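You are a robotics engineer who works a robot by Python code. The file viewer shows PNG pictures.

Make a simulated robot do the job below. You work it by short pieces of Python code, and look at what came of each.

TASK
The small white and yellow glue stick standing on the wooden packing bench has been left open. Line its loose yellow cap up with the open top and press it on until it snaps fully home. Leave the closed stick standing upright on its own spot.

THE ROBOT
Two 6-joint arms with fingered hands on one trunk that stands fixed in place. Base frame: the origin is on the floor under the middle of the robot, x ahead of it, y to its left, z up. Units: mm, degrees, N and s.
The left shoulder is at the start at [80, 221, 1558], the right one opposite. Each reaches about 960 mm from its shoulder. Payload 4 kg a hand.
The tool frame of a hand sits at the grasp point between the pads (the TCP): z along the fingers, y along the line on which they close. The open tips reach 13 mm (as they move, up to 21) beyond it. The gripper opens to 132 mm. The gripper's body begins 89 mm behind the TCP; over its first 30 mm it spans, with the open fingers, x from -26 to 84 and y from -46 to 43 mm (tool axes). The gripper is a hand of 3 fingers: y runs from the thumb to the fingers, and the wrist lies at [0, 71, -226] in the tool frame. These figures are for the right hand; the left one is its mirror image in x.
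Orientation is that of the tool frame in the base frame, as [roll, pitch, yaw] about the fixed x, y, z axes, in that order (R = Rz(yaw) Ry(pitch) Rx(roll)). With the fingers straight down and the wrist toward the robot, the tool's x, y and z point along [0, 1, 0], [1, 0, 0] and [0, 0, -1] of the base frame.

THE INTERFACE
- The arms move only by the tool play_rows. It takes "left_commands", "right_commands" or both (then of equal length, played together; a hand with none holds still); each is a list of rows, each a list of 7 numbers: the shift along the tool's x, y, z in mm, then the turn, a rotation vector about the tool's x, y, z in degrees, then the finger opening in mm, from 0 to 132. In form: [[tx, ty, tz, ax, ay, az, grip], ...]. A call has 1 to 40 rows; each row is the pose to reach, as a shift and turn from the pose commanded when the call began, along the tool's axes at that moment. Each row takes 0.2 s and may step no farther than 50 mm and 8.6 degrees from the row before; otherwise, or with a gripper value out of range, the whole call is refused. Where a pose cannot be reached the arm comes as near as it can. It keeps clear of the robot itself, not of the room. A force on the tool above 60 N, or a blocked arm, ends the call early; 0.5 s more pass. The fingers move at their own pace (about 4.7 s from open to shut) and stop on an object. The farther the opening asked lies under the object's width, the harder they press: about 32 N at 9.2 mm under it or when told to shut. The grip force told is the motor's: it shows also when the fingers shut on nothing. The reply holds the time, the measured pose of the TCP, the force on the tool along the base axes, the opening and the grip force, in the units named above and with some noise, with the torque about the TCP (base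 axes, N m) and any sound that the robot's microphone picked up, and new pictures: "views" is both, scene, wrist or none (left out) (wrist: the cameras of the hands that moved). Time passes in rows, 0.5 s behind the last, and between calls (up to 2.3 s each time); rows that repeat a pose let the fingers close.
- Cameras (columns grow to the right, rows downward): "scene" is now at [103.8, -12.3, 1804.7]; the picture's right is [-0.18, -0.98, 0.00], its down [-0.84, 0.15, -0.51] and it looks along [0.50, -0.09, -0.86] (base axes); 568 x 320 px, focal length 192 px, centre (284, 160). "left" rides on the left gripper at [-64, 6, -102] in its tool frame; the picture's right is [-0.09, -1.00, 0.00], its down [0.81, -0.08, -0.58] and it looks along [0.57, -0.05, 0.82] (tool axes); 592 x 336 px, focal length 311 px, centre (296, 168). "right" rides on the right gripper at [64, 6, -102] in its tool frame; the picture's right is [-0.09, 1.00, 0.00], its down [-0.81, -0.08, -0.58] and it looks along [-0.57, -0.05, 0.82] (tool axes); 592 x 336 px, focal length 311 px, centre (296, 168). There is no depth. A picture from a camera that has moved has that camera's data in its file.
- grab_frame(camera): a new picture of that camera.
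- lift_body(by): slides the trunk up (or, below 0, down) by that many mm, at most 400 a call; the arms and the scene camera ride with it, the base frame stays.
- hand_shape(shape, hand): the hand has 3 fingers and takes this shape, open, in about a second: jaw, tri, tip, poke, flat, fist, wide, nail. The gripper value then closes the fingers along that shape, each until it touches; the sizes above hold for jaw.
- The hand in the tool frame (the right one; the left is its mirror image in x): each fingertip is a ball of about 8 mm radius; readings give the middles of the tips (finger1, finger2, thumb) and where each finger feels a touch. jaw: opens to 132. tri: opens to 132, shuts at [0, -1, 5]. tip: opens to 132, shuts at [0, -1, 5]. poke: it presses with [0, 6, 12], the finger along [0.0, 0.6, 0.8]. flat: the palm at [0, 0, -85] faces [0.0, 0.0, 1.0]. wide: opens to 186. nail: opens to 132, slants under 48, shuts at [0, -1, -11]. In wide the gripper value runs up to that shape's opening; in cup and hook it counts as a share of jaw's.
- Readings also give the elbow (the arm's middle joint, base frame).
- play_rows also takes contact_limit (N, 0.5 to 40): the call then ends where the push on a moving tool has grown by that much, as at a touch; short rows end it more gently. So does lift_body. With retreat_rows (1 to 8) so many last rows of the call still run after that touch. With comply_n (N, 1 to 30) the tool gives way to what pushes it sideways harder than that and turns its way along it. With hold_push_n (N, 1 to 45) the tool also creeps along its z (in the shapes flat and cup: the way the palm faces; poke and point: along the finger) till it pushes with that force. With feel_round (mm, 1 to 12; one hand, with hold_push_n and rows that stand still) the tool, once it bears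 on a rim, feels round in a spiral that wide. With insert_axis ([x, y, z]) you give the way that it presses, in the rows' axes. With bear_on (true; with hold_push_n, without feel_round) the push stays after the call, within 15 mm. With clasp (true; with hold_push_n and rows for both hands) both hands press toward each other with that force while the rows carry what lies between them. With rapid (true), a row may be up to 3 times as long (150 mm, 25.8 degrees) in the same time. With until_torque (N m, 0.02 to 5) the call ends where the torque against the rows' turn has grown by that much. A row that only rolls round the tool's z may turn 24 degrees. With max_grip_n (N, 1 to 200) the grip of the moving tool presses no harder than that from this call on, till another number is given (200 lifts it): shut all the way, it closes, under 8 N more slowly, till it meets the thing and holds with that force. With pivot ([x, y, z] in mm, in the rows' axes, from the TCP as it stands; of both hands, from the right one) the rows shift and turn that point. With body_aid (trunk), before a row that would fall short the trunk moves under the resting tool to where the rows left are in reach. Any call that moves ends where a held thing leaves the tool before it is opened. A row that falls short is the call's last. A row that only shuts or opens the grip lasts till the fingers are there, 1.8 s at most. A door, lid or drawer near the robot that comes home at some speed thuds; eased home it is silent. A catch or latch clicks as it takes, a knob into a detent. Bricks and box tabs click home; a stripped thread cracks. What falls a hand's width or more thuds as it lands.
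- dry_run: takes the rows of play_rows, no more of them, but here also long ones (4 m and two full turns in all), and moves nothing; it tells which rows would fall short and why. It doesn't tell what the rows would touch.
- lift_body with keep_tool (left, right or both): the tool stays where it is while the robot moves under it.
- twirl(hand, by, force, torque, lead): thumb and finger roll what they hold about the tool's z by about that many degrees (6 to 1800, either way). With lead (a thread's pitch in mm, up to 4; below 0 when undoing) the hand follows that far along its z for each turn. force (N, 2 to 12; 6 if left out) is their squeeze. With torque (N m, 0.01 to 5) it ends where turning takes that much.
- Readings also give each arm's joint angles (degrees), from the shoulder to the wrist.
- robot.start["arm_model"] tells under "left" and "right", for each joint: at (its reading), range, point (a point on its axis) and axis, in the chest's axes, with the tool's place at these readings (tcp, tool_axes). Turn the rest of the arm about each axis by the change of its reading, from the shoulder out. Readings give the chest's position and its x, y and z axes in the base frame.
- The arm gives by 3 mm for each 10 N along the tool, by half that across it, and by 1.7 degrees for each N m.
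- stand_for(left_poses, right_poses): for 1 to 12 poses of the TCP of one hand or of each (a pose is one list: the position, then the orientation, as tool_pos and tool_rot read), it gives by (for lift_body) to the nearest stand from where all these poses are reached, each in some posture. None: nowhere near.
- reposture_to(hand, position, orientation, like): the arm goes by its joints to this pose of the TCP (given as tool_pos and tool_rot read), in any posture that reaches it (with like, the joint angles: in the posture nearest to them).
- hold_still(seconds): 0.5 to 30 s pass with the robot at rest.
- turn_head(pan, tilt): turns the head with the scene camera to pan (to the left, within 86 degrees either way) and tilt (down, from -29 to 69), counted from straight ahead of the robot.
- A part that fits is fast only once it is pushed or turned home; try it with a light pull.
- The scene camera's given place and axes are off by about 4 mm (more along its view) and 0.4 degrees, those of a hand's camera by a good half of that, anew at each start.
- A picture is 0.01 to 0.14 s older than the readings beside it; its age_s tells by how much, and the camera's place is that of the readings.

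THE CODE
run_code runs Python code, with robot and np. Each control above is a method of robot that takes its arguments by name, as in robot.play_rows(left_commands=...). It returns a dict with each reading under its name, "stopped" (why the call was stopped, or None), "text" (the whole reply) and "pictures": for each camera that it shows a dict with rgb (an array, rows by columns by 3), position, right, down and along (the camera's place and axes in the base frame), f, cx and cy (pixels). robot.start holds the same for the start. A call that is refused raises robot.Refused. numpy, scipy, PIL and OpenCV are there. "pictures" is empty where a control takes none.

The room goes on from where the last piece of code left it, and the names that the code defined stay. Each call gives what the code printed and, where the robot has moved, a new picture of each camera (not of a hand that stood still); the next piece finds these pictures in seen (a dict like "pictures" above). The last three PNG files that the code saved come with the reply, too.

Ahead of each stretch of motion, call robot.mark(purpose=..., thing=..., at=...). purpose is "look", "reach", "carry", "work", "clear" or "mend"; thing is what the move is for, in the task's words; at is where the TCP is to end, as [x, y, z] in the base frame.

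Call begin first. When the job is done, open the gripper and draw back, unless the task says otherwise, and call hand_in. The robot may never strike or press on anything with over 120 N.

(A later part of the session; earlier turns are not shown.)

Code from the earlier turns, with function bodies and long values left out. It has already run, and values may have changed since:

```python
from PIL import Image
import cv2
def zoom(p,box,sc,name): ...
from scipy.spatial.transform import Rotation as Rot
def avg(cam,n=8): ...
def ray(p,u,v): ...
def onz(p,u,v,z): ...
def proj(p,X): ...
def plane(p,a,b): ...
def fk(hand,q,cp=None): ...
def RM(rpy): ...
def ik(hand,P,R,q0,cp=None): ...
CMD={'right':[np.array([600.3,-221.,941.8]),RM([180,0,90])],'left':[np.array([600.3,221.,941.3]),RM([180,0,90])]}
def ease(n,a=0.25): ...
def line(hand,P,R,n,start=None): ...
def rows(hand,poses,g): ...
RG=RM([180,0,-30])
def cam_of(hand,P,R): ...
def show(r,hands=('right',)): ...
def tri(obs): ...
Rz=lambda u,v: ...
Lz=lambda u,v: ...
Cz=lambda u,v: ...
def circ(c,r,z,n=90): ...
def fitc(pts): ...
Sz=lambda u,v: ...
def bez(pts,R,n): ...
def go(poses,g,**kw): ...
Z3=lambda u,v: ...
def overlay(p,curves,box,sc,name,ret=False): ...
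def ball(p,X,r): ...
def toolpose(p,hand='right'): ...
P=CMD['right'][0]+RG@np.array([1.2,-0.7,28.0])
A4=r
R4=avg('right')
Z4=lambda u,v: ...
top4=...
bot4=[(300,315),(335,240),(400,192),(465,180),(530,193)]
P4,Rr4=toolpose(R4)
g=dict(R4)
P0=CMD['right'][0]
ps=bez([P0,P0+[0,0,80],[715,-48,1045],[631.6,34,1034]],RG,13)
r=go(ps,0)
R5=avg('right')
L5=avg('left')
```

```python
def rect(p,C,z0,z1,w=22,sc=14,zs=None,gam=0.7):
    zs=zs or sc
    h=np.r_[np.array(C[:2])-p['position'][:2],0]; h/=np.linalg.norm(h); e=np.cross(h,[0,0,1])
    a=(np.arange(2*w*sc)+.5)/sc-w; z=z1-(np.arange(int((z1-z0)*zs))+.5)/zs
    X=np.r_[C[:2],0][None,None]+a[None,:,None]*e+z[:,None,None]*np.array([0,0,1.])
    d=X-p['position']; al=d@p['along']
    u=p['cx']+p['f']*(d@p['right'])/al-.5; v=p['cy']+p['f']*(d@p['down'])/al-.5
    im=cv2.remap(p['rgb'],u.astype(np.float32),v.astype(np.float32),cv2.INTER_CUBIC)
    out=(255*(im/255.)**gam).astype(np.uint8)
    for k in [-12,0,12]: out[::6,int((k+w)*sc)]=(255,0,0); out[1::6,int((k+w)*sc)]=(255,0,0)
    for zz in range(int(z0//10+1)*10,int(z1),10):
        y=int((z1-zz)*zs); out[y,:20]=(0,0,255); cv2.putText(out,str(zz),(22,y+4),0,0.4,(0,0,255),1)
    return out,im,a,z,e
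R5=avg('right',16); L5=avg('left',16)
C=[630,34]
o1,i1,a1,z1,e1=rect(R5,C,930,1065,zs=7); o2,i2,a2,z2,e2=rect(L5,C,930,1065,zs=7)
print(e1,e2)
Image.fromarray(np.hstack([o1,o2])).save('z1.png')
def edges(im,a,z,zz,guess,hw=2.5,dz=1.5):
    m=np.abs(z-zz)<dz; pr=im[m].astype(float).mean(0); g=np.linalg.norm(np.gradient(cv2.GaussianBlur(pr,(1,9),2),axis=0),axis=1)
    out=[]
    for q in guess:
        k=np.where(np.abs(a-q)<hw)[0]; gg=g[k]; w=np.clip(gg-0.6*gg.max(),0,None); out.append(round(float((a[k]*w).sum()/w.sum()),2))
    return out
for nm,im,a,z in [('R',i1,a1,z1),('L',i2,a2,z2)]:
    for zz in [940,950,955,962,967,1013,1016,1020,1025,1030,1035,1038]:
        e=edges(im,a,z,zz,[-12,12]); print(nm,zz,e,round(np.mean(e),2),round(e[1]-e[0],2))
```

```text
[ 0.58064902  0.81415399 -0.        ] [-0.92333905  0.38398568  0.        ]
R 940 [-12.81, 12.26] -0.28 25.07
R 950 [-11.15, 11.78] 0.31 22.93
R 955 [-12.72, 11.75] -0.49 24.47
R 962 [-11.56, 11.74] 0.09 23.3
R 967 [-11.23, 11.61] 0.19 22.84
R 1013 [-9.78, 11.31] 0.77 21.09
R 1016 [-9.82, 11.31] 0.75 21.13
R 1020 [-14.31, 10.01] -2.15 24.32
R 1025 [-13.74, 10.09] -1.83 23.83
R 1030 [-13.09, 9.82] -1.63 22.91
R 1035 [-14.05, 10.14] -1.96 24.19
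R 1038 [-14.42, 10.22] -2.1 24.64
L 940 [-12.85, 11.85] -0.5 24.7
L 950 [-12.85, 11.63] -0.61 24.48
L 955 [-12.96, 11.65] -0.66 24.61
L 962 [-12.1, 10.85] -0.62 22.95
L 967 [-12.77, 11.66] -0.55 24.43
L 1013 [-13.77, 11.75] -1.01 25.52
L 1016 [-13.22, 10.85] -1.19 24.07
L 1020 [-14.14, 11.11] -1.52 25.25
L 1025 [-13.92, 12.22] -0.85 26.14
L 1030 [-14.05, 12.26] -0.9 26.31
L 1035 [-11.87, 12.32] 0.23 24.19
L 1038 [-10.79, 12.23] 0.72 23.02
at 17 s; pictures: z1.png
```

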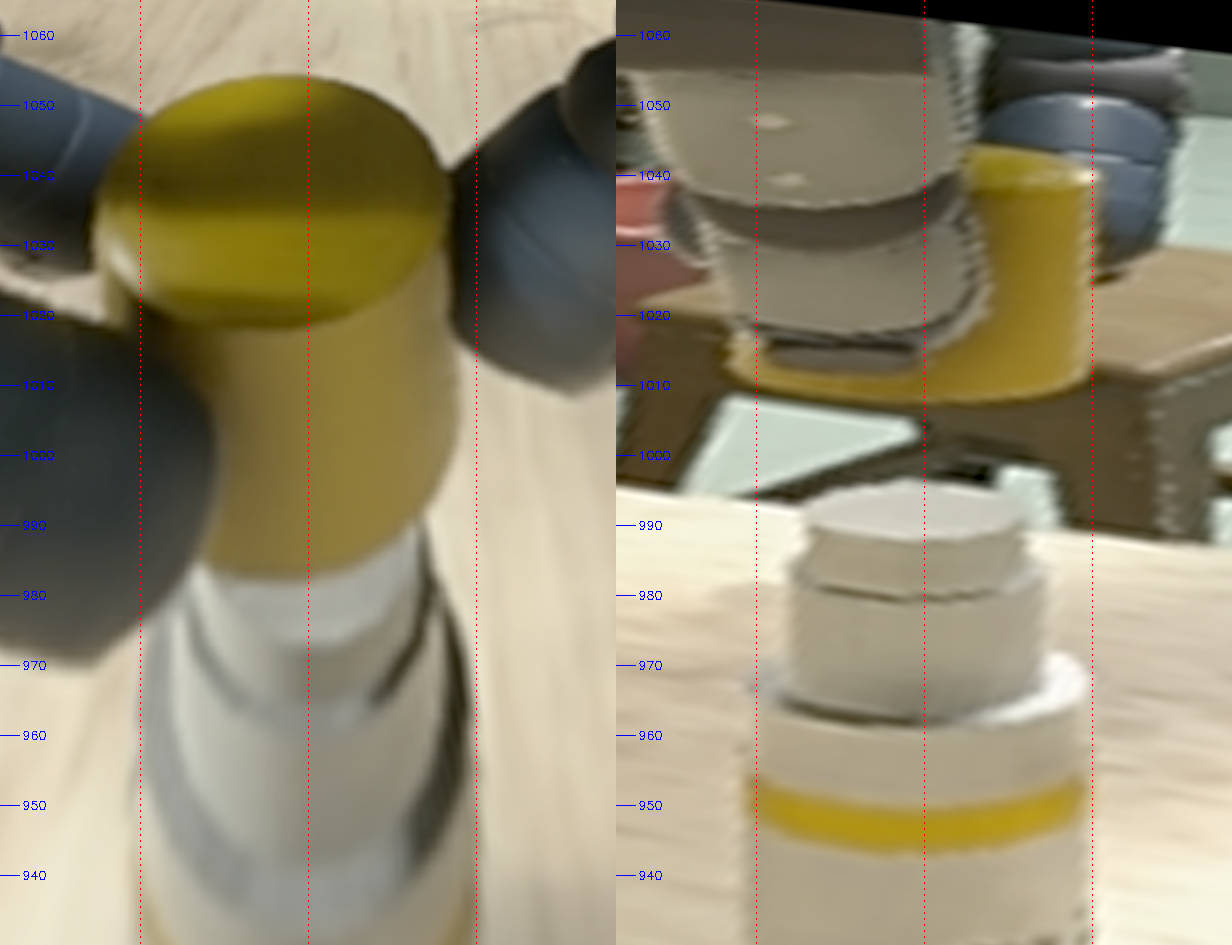

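```python
E=np.array([e1[:2],e2[:2]])
t=np.linalg.solve(E,[-0.031,0.026]); d=np.linalg.solve(E,[-1.65,-0.75]); print(t,d)
Q=Rot.from_rotvec(np.cross(np.r_[t,1],[0,0,1])).as_matrix()
P0,Rc=CMD['right']; mo=np.array([-1,1,21.])
M=P0+Rc@mo+np.r_[-d,-17]; Rn=Q@Rc
ps=line('right',M-Rn@mo,Rn,4)
r=go(ps,0); show(r); print(r.get('right_touch')); A6=r
def both(z0=930,z1=1050):
    Rp=avg('right',12); Lp=avg('left',12)
    o1,*x1=rect(Rp,C,z0,z1,zs=8); o2,*x2=rect(Lp,C,z0,z1,zs=8)
    Image.fromarray(np.hstack([o1,o2])).save('z1.png'); print(toolpose(Rp)[0],CMD['right'][0])
    return Rp,Lp,x1,x2
R6,L6,x1,x2=both()
```

```text
[-0.03392995 -0.01387773] [-0.02355684 -2.00984306]
stopped None clock 18.4
  right tool_pos [630.2, 36.5, 1016.4]
  right tool_rot [178.5, 1.5, -29.9]
  right ft_force [-0.3, 0.1, -0.6]
  right wrist_torque [-0.01, 0.0, -0.01]
  right grip_width 14.9
  right grasp_force 15.2
  right fingertips [[11.9, 13.7, 5.2], [-11.7, 17.7, 6.3], [-0.1, -17.1, 4.3]]
  right joint angles [-20.8, 40.6, 0.0, 90.5, 24.4, -99.0, 152.1]
[[6.4, 11.0, 4.7], [-8.3, 11.9, 5.6], [-1.1, -11.4, 3.6]]
[ 630.08415184   35.69995866 1016.34323638] [ 632.33505384   36.30085326 1016.93447408]
at 18 s; pictures: scene, right, z1.png
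```

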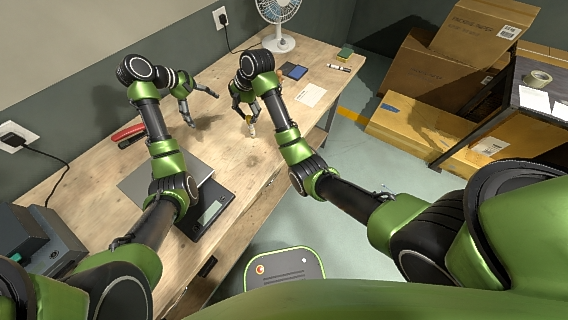

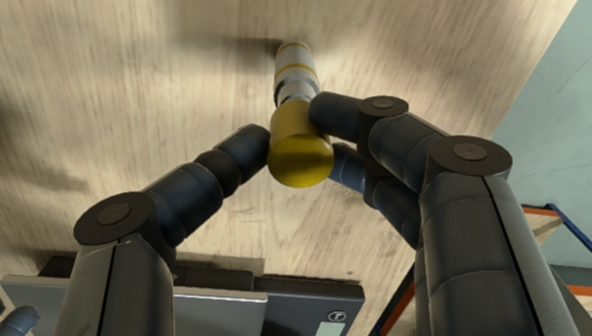

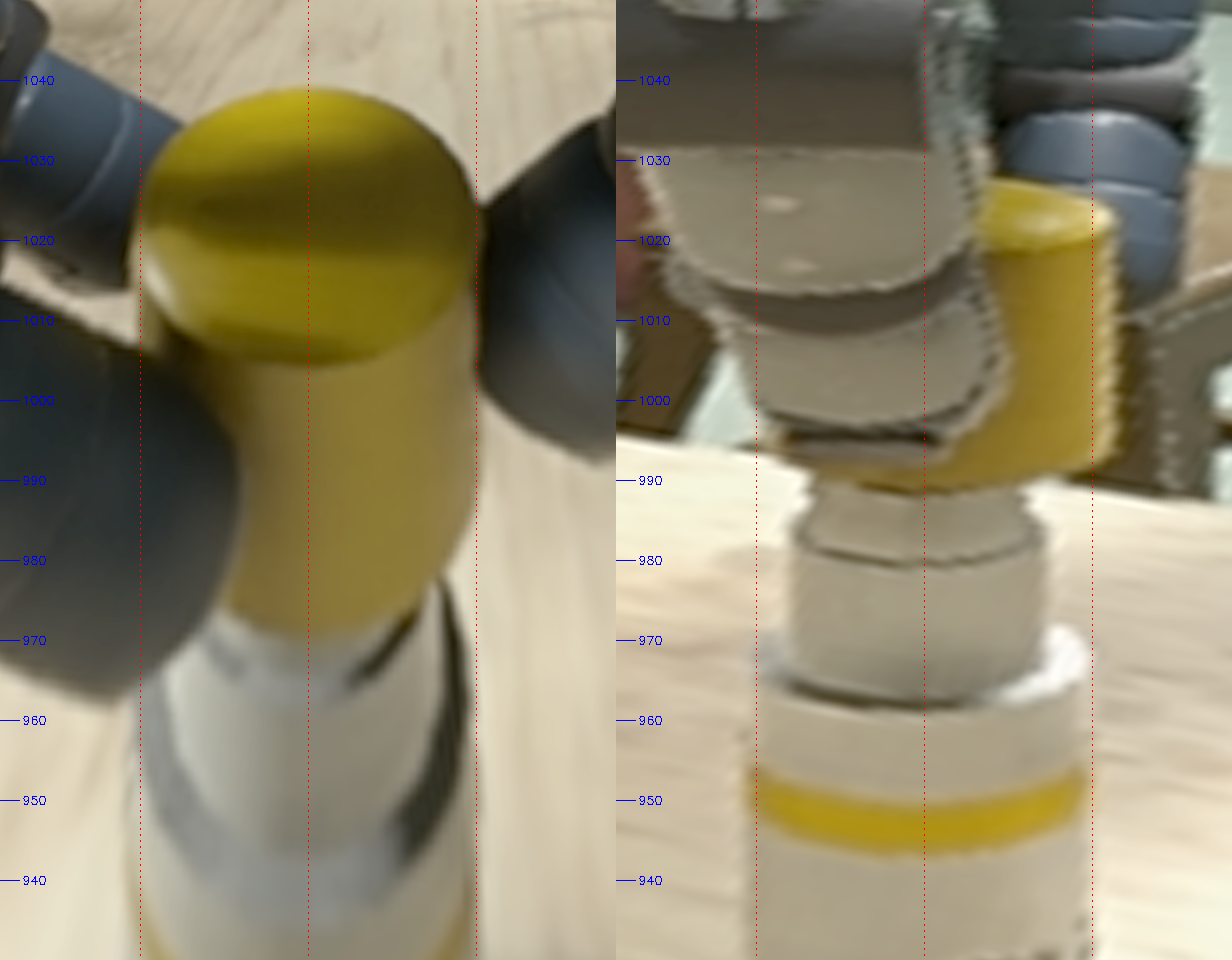

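```python
R6,L6,x1,x2=both()
for nm,(im,a,z,e),gs in [('R',x1,[(950,[-12.5,11.7]),(958,[-12.5,11.7]),(995,[-12.4,12.4]),(1010,[-12.4,12.4]),(1022,[-12.4,12.4])]),('L',x2,[(940,[-12.8,11.7]),(952,[-12.8,11.7]),(976,[-9.7,8.7]),(996,[-12,13.9]),(1005,[-12,13.9]),(1020,[-12,13.9])])]:
    for zz,g in gs:
        ed=edges(im,a,z,zz,g,hw=1.2); print(nm,zz,ed,round(np.mean(ed),2),round(ed[1]-ed[0],2))
```

```text
[ 630.08415184   35.69995866 1016.34323638] [ 632.33505384   36.30085326 1016.93447408]
R 950 [-12.2, 12.04] -0.08 24.24
R 958 [-12.5, 11.53] -0.49 24.03
R 995 [-12.56, 12.4] -0.08 24.96
R 1010 [-12.21, 12.06] -0.08 24.27
R 1022 [-12.39, 12.56] 0.08 24.95
L 940 [-12.75, 11.91] -0.42 24.66
L 952 [-12.8, 11.84] -0.48 24.64
L 976 [-9.65, 8.79] -0.43 18.44
L 996 [-11.44, 13.64] 1.1 25.08
L 1005 [-13.08, 13.66] 0.29 26.74
L 1020 [-13.05, 13.78] 0.36 26.83
at 18 s; pictures: z1.png
```

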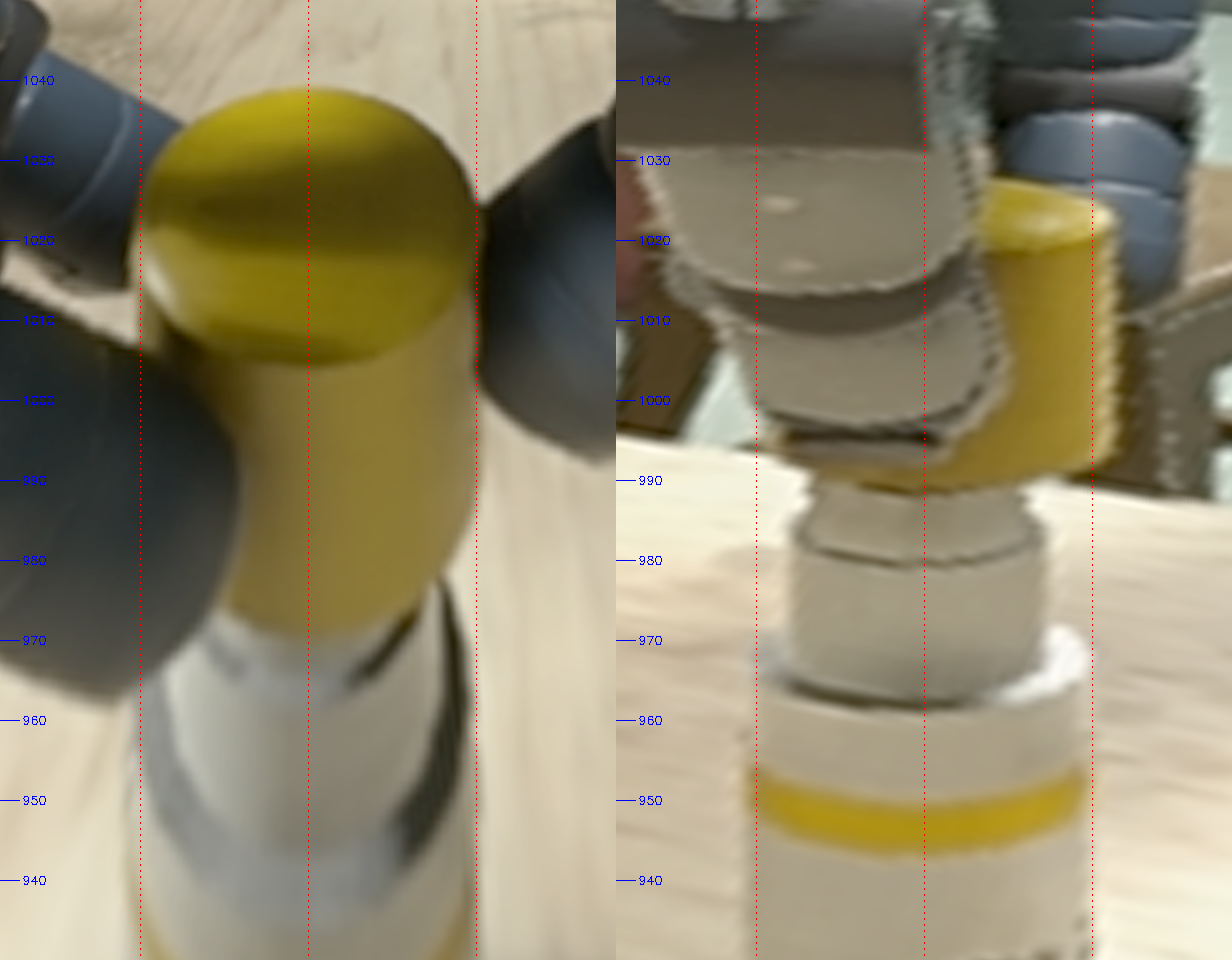

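```python
E=np.array([x1[3][:2],x2[3][:2]]); d=np.linalg.solve(E,[0.4,1.35]); print(d)
P0,Rc=CMD['right']
ps=[(P0+np.r_[-d*k,-z],Rc) for k,z in [(0.8,0.7),(1,2.5),(1,5),(1,7)]]
robot.mark(purpose='work',thing='yellow cap onto the glue stick',at=[632,35,990])
r=go(ps,0,contact_limit=3); show(r); print(r.get('right_touch')); A7=r
R7,L7,x1,x2=both()
for nm,(im,a,z,e),gs in [('R',x1,[(950,[-12.3,11.9]),(958,[-12.3,11.9]),(990,[-12.4,12.4]),(1003,[-12.4,12.4]),(1015,[-12.4,12.4])]),('L',x2,[(940,[-12.8,11.7]),(952,[-12.8,11.7]),(976,[-9.7,8.7]),(989,[-13,12.4]),(998,[-13,12.4]),(1012,[-13,12.4])])]:
    for zz,g in gs:
        ed=edges(im,a,z,zz,g,hw=1.5); print(nm,zz,ed,round(np.mean(ed),2),round(ed[1]-ed[0],2))
```

```text
[-1.01026996  1.08701348]
stopped None clock 19.6
  right tool_pos [633.7, 36.5, 1010.1]
  right tool_rot [178.6, 1.2, -30.0]
  right ft_force [-0.8, -0.1, -0.3]
  right wrist_torque [-0.02, -0.02, -0.04]
  right grip_width 14.9
  right grasp_force 15.2
  right fingertips [[11.9, 13.7, 5.2], [-11.7, 17.7, 6.3], [-0.1, -17.1, 4.3]]
  right joint angles [-20.7, 40.1, 0.0, 90.0, 24.4, -98.1, 151.5]
[[6.9, 9.6, 4.6], [-8.1, 11.9, 6.1], [-0.3, -10.3, 3.4]]
[ 632.07616434   35.46714682 1008.64502321] [ 633.3453238    35.21383977 1009.93447408]
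R 950 [-10.89, 11.75] 0.43 22.64
R 958 [-12.41, 12.17] -0.12 24.58
R 990 [-13.73, 13.61] -0.06 27.34
R 1003 [-11.76, 13.11] 0.67 24.87
R 1015 [-11.59, 13.09] 0.75 24.68
L 940 [-12.86, 11.82] -0.52 24.68
L 952 [-12.87, 11.82] -0.52 24.69
L 976 [-9.76, 8.64] -0.56 18.4
L 989 [-13.51, 11.87] -0.82 25.38
L 998 [-14.46, 11.64] -1.41 26.1
L 1012 [-14.38, 11.59] -1.4 25.97
at 20 s; pictures: scene, right, z1.png
```

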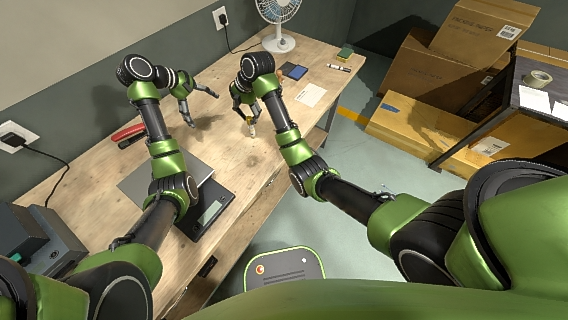

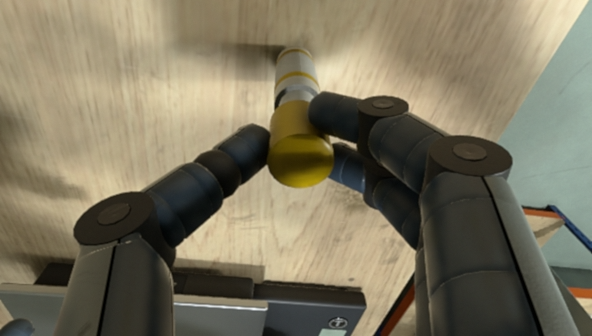

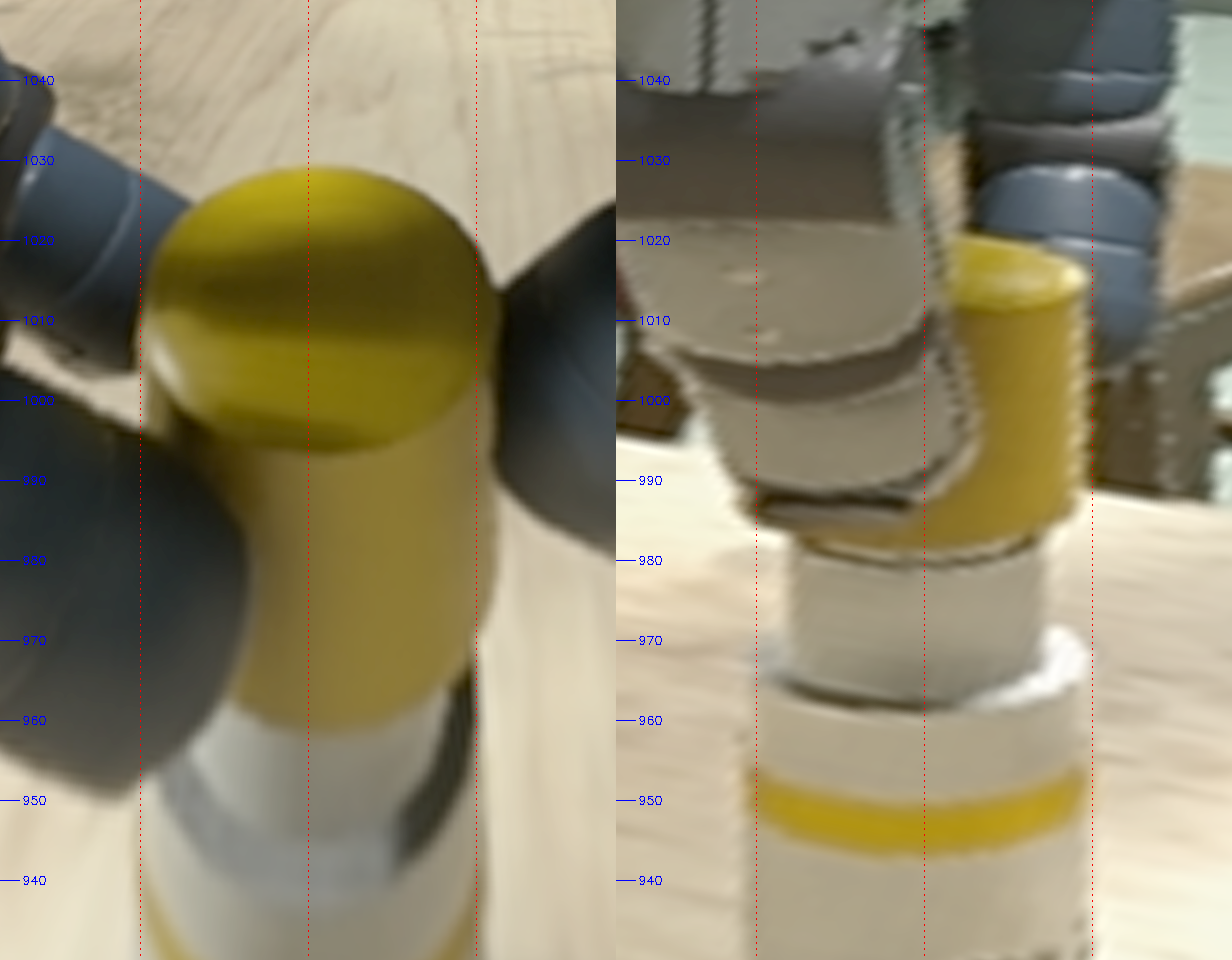

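```python
P0,Rc=CMD['right']; d=np.array([0.6,0.25])
ps=[(P0+np.r_[-d,-z],Rc) for z in [0.8,2.2,4,6.5,9,11.5,14,16,18]]
r=go(ps,0,contact_limit=5); print(r['text']); A8=r
R8,L8,x1,x2=both(900,1030)
```

```text
clock: 21.4
left_tool_pos: [689.2, 201.3, 1031.9]
left_tool_rot: [-169.4, -10.6, -135.8]
left_ft_force: [0.3, 0.0, 0.2]
left_wrist_torque: [-0.03, 0.01, 0.02]
left_grip_width: 131.9
left_grasp_force: 0.0
left_shape: jaw
left_fingertips: [[-12.1, 74.3, 5.2], [12.3, 73.4, 4.8], [-0.5, -75.0, 4.1]]
left_joint angles: [8.7, 40.7, 0.0, 88.9, 44.6, -97.0, 149.7]
left_elbow: [351.5, 260.7, 1052.7]
right_tool_pos: [632.6, 34.9, 1004.3]
right_tool_rot: [178.6, 1.5, -30.0]
right_ft_force: [0.4, 0.7, 1.6]
right_wrist_torque: [0.01, -0.04, -0.01]
right_grip_width: 15.5
right_grasp_force: 21.9
right_shape: jaw
right_fingertips: [[12.0, 13.3, 4.5], [-12.2, 16.5, 5.6], [-0.1, -17.1, 4.3]]
right_touch: [[7.8, 8.4, 5.5], [-8.4, 12.0, 5.1], [-1.6, -10.9, 4.8]]
right_joint angles: [-20.7, 39.6, 0.0, 90.0, 24.4, -97.7, 151.3]
right_elbow: [332.2, -125.4, 1046.2]
right joints allow a turn about the tool's z of: [20.0, -40.0]
trunk travel left (down, up): [-563.0, 277.0]
chest position: [4.7, 0.8, 1309.7]
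chest axes: [[1.0, 0.0, -0.0036], [0.0, 1.0, -0.0008], [0.0036, 0.0008, 1.0]]
head pan, tilt: [-10.4, 59.0]
stopped in row 7 (right hand): the force on the tool changed by as much as was asked; the commanded pose now lies on the row's line, as far along as the tool got
[ 632.75202474   35.85702378 1005.68143263] [632.7453238   34.96383977 991.93447408]
at 21 s; pictures: scene, right, z1.png
```

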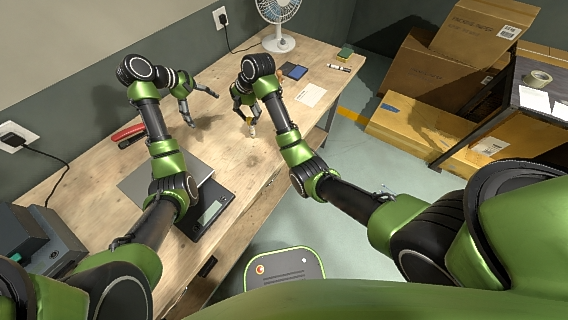

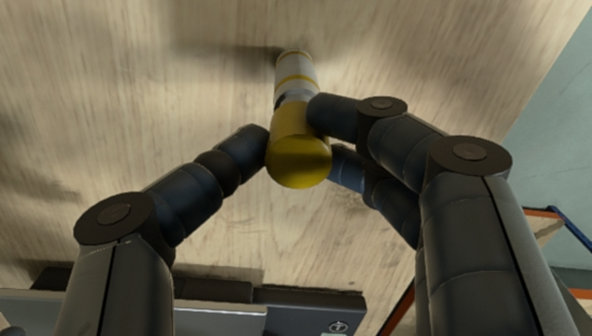

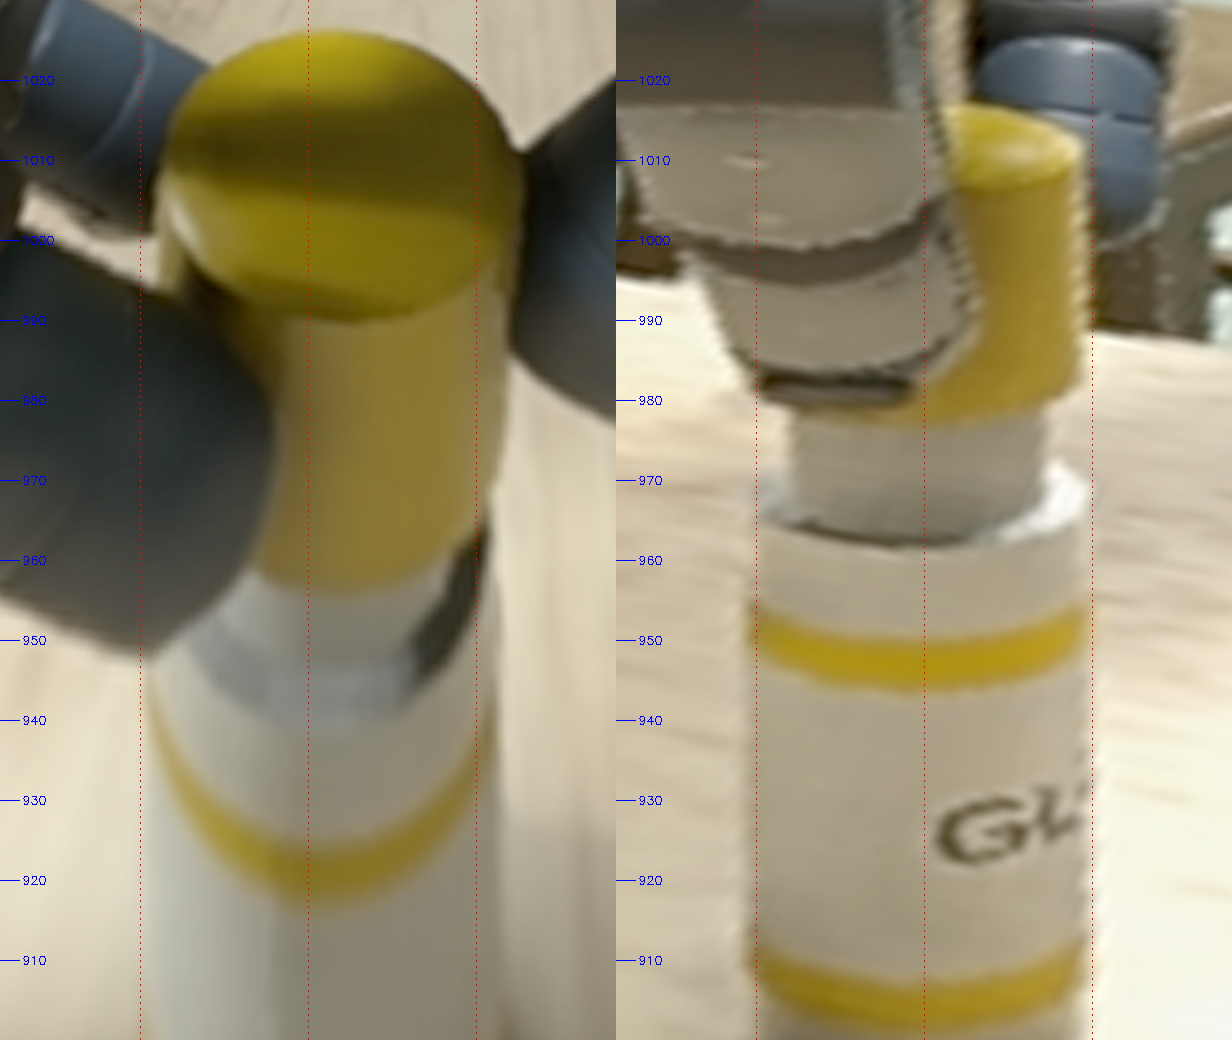

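```python
R8=avg('right',24); L8=avg('left',24)
import matplotlib; matplotlib.use('Agg'); import matplotlib.pyplot as plt
o1,*x1=rect(R8,C,925,1030,w=17,sc=20,zs=10); o2,*x2=rect(L8,C,925,1030,w=17,sc=20,zs=10)
Image.fromarray(np.hstack([o1,o2])).save('z1.png')
fig,ax=plt.subplots(2,1,figsize=(14,10))
for k,((im,a,z,e),zs) in enumerate([(x1,[932,942,955,984,994,1009]),(x2,[935,952,975,982,984,995,1008])]):
    for zz in zs: ax[k].plot(a,im[np.abs(z-zz)<.8][...,2].mean(0),label=str(zz))
    ax[k].legend(); ax[k].set_xticks(range(-17,18)); ax[k].grid()
plt.tight_layout(); plt.savefig('z2.png')
```

```text
Traceback (most recent call last):
  File "code21", line 3, in <module>
    import matplotlib; matplotlib.use('Agg'); import matplotlib.pyplot as plt
    ^^^^^^^^^^^^^^^^^
ModuleNotFoundError: No module named 'matplotlib'
at 21 s; pictures: none, as the robot has not moved
```

```python
o1,*x1=rect(R8,C,925,1030,w=17,sc=20,zs=10); o2,*x2=rect(L8,C,925,1030,w=17,sc=20,zs=10)
Image.fromarray(np.hstack([o1,o2])).save('z1.png')
def plot(sets,name):
    W=1360; out=[]
    for (im,a,z,e),zs in sets:
        c=np.full((520,W,3),255,np.uint8)
        for k in range(-16,17):
            x=int((k+17)*40); c[:,x]=210; cv2.putText(c,str(k),(x-8,515),0,0.4,(0,0,0),1)
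        for j,zz in enumerate(zs):
            col=[(255,0,0),(0,150,0),(0,0,255),(200,0,200),(0,170,170),(0,0,0),(230,140,0)][j]
            pr=im[np.abs(z-zz)<.8].mean((0,2))
            cv2.polylines(c,[np.c_[(a+17)*40,505-pr*1.95].astype(np.int32)],False,col,1,cv2.LINE_AA); cv2.putText(c,str(zz),(660,20+16*j),0,0.5,col,1)
        out.append(c)
    Image.fromarray(np.vstack(out)).save(name)
plot([(x1,[932,942,955,984,994,1009]),(x2,[935,952,975,982,984,995,1008])],'z2.png')
```

```text
at 21 s; pictures: z1.png, z2.png
```

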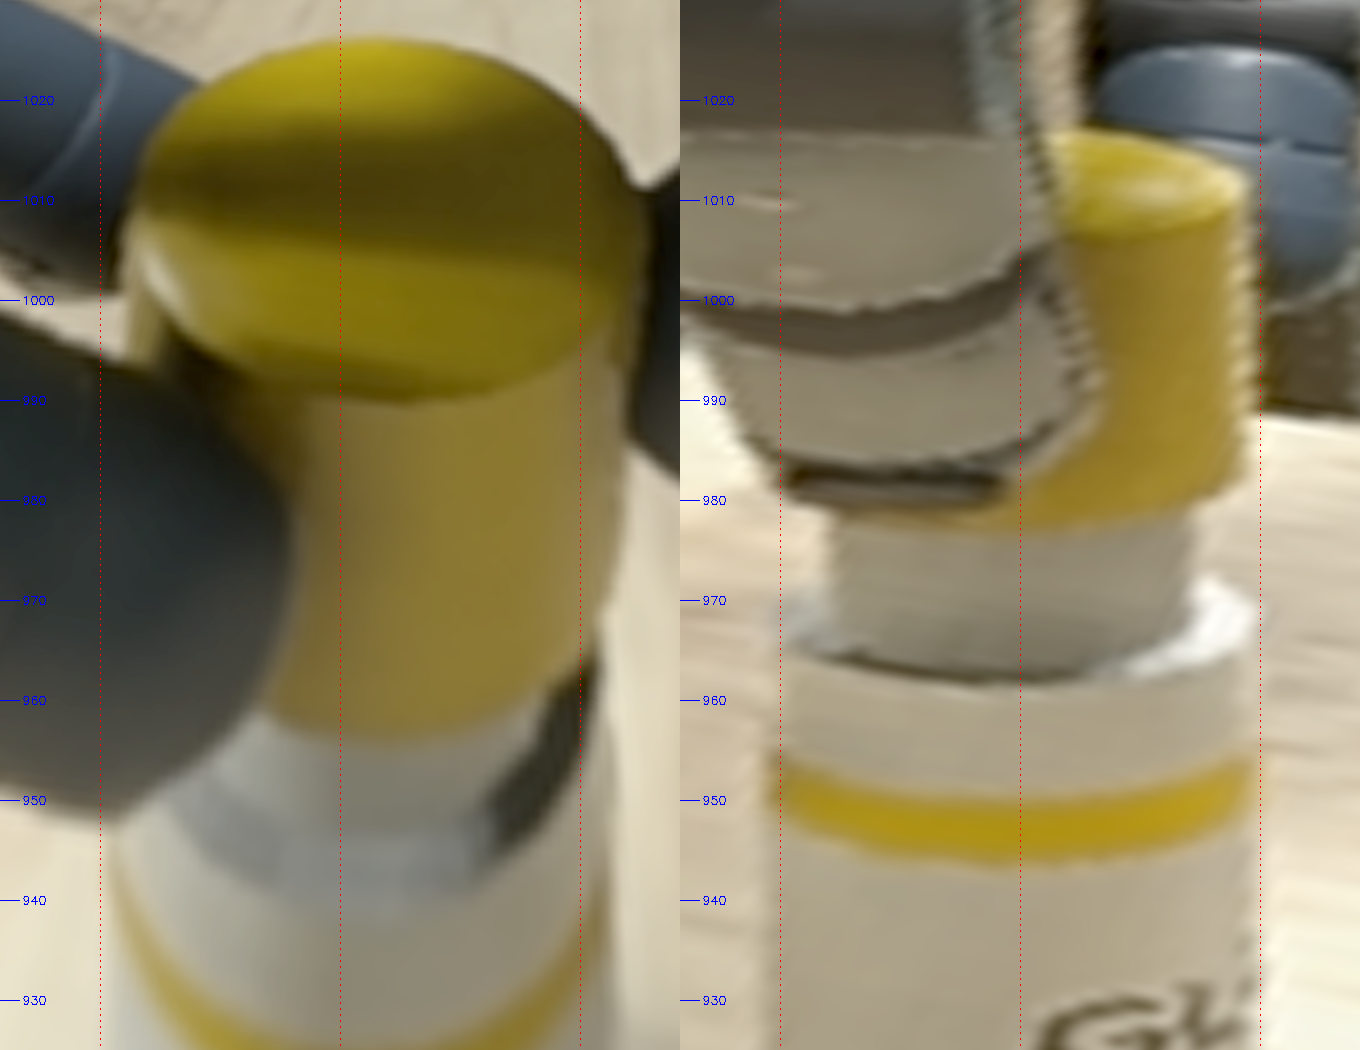

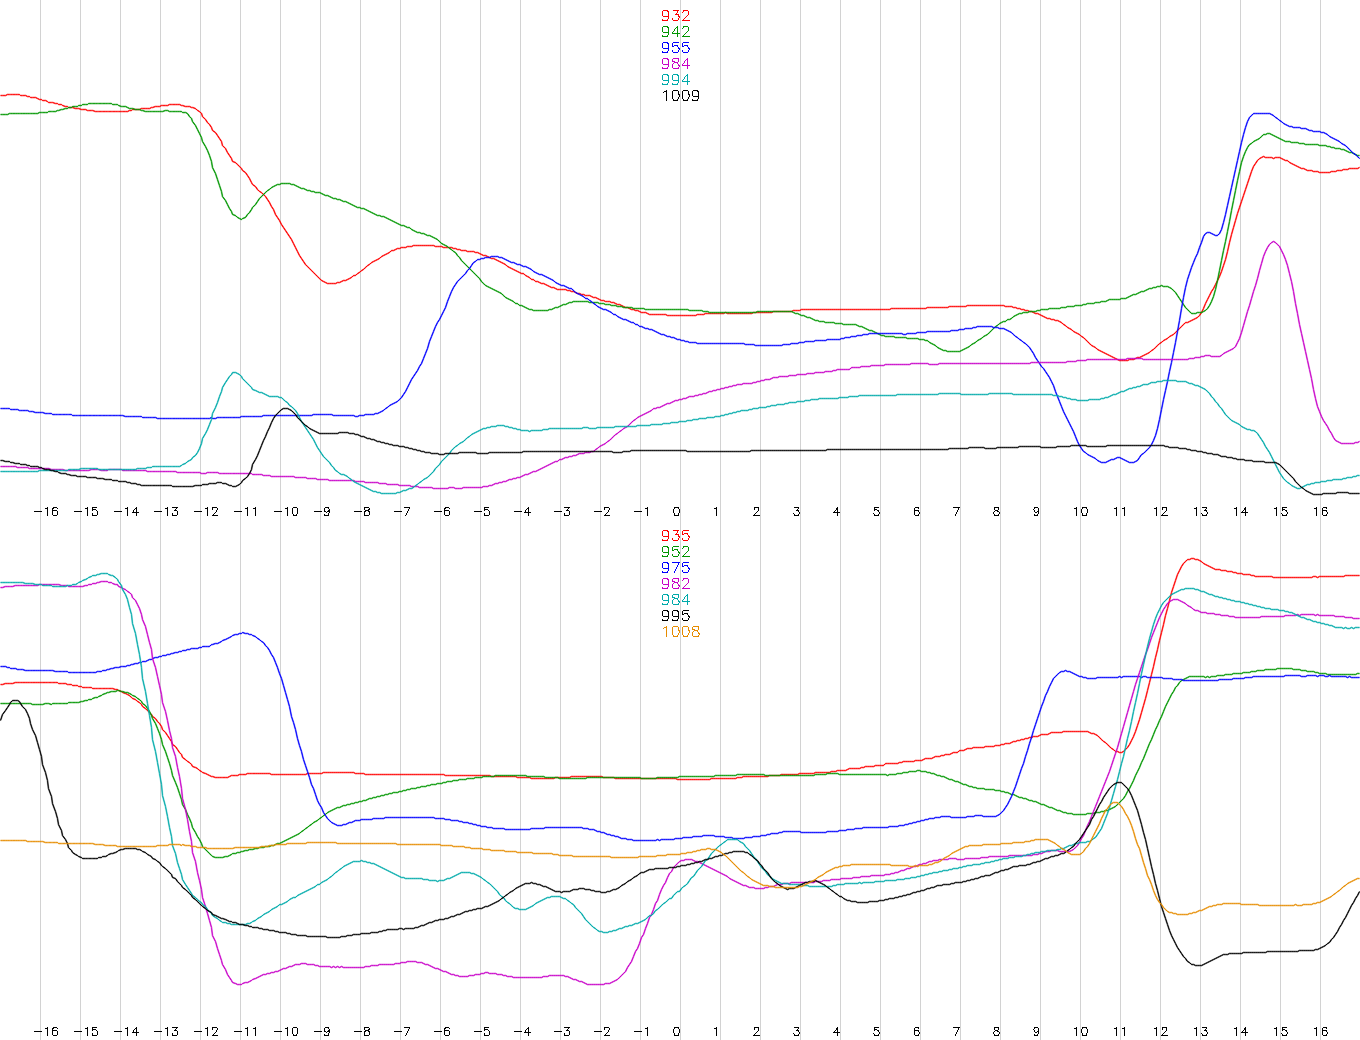

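```python
CMD['right'][0]=np.r_[CMD['right'][0][:2],1005.0]
E=np.array([x1[3][:2],x2[3][:2]])
t=np.linalg.solve(E,[0.030,0.0]); d=np.linalg.solve(E,[0.55,-0.3]); print(t,d)
Q=Rot.from_rotvec(np.cross(np.r_[t,1],[0,0,1])).as_matrix()
P0,Rc=CMD['right']; M=P0+Rc@mo+np.r_[-d,1.2]; Rn=Q@Rc
ps=[(P0+[0,0,1.0],Rc)]+line('right',M-Rn@mo,Rn,2,start=(P0+[0,0,1.0],Rc))
r=go(ps,0); show(r); print(r.get('right_touch')); A9=r
def close(zm):
    Rp=avg('right',20); Lp=avg('left',20)
    o1,*x1=rect(Rp,C,925,1030,w=17,sc=20,zs=10); o2,*x2=rect(Lp,C,925,1030,w=17,sc=20,zs=10)
    Image.fromarray(np.hstack([o1,o2])).save('z1.png')
    plot([(x1,[932,942,955,zm,zm+10,zm+25]),(x2,[935,952,975,zm-2,zm,zm+10,zm+24])],'z2.png')
    return Rp,Lp,x1,x2
R9,L9,x1,x2=close(985)
```

```text
[0.01164084 0.02793569] [0.47499166 0.35994028]
stopped None clock 22.3
  right tool_pos [631.6, 34.2, 1006.2]
  right tool_rot [-179.8, 1.4, -29.9]
  right ft_force [-0.9, -0.2, -0.5]
  right wrist_torque [-0.02, 0.0, 0.01]
  right grip_width 15.5
  right grasp_force 22.0
  right fingertips [[12.0, 13.3, 4.5], [-12.2, 16.5, 5.6], [-0.1, -17.1, 4.3]]
  right joint angles [-20.1, 38.8, 0.0, 91.4, 25.6, -97.0, 151.3]
[[7.0, 8.9, 5.0], [-8.0, 11.9, 5.4], [-1.0, -11.4, 3.3]]
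at 22 s; pictures: scene, z1.png, z2.png
```

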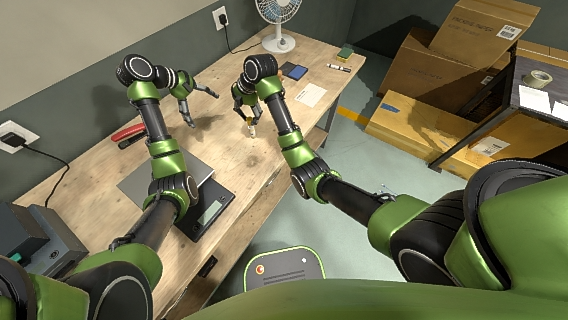

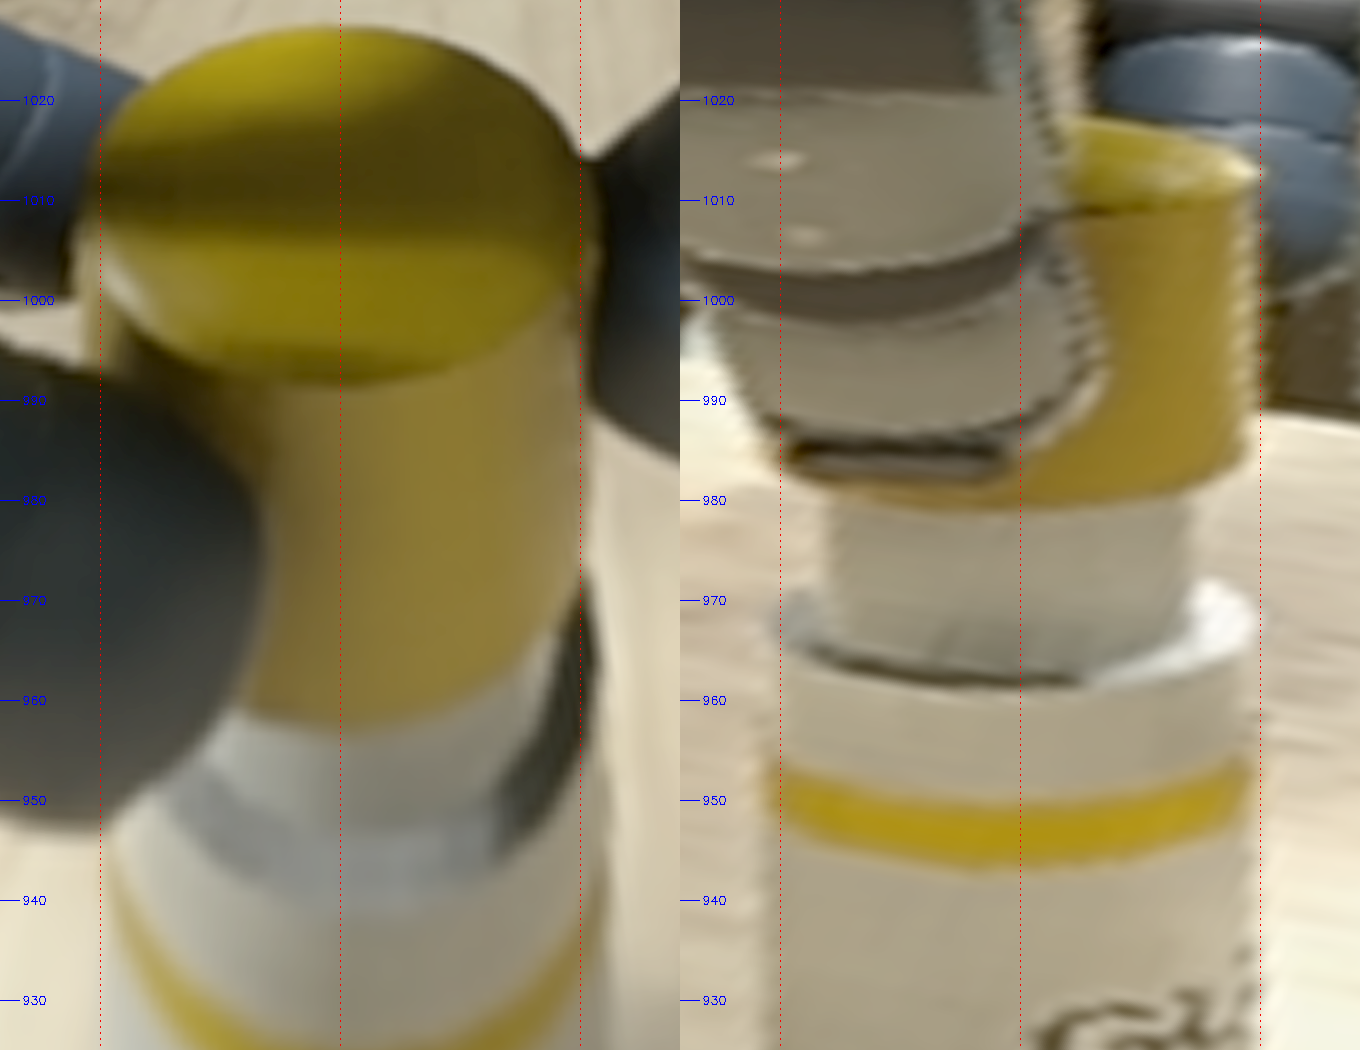

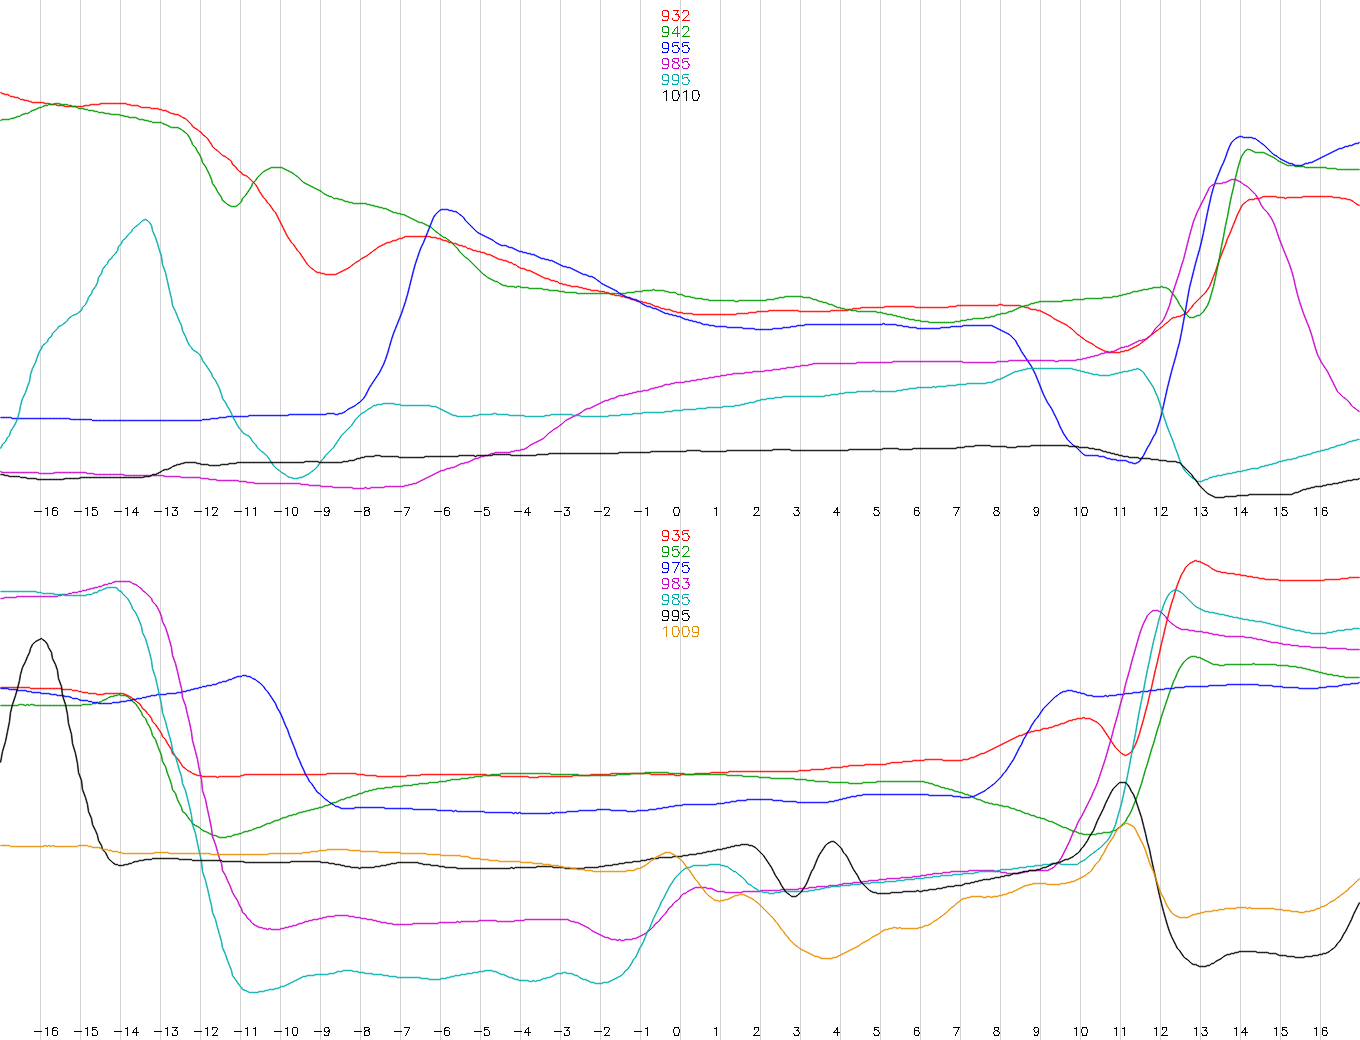

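```python
P0,Rc=CMD['right']; d=np.linalg.solve(E,[-0.5,-0.05])
ps=[(P0+np.r_[-d,-z],Rc) for z in [0.6,1.5,2.5,3.5,5,7,9.5,12,14.5,17]]
r=go(ps,0,contact_limit=5); show(r); print(r.get('right_touch')); print(r['text'][-420:]); A10=r
R10,L10,x1,x2=close(int(r['right_tool_pos'][2]-21))
```

```text
stopped None clock 24.6
  right tool_pos [632.4, 34.8, 991.4]
  right tool_rot [-179.8, 1.4, -29.9]
  right ft_force [0.2, 0.1, 3.1]
  right wrist_torque [-0.02, -0.03, 0.0]
  right grip_width 15.5
  right grasp_force 22.3
  right fingertips [[12.0, 13.3, 4.5], [-12.2, 16.5, 5.6], [-0.1, -17.1, 4.3]]
  right joint angles [-20.2, 37.6, 0.0, 90.6, 25.5, -95.1, 150.5]
[[7.2, 10.5, 5.0], [-7.8, 12.3, 5.2], [-1.1, -11.7, 4.2]]
t_touch: [[7.2, 10.5, 5.0], [-7.8, 12.3, 5.2], [-1.1, -11.7, 4.2]]
right_joint angles: [-20.2, 37.6, 0.0, 90.6, 25.5, -95.1, 150.5]
right_elbow: [322.5, -131.3, 1036.2]
right joints allow a turn about the tool's z of: [20.0, -50.0]
trunk travel left (down, up): [-563.0, 277.0]
chest position: [4.3, 0.7, 1309.9]
chest axes: [[1.0, 0.0, -0.0034], [0.0, 1.0, -0.0008], [0.0034, 0.0008, 1.0]]
head pan, tilt: [-10.4, 59.0]
at 25 s; pictures: scene, right, z1.png, z2.png
```

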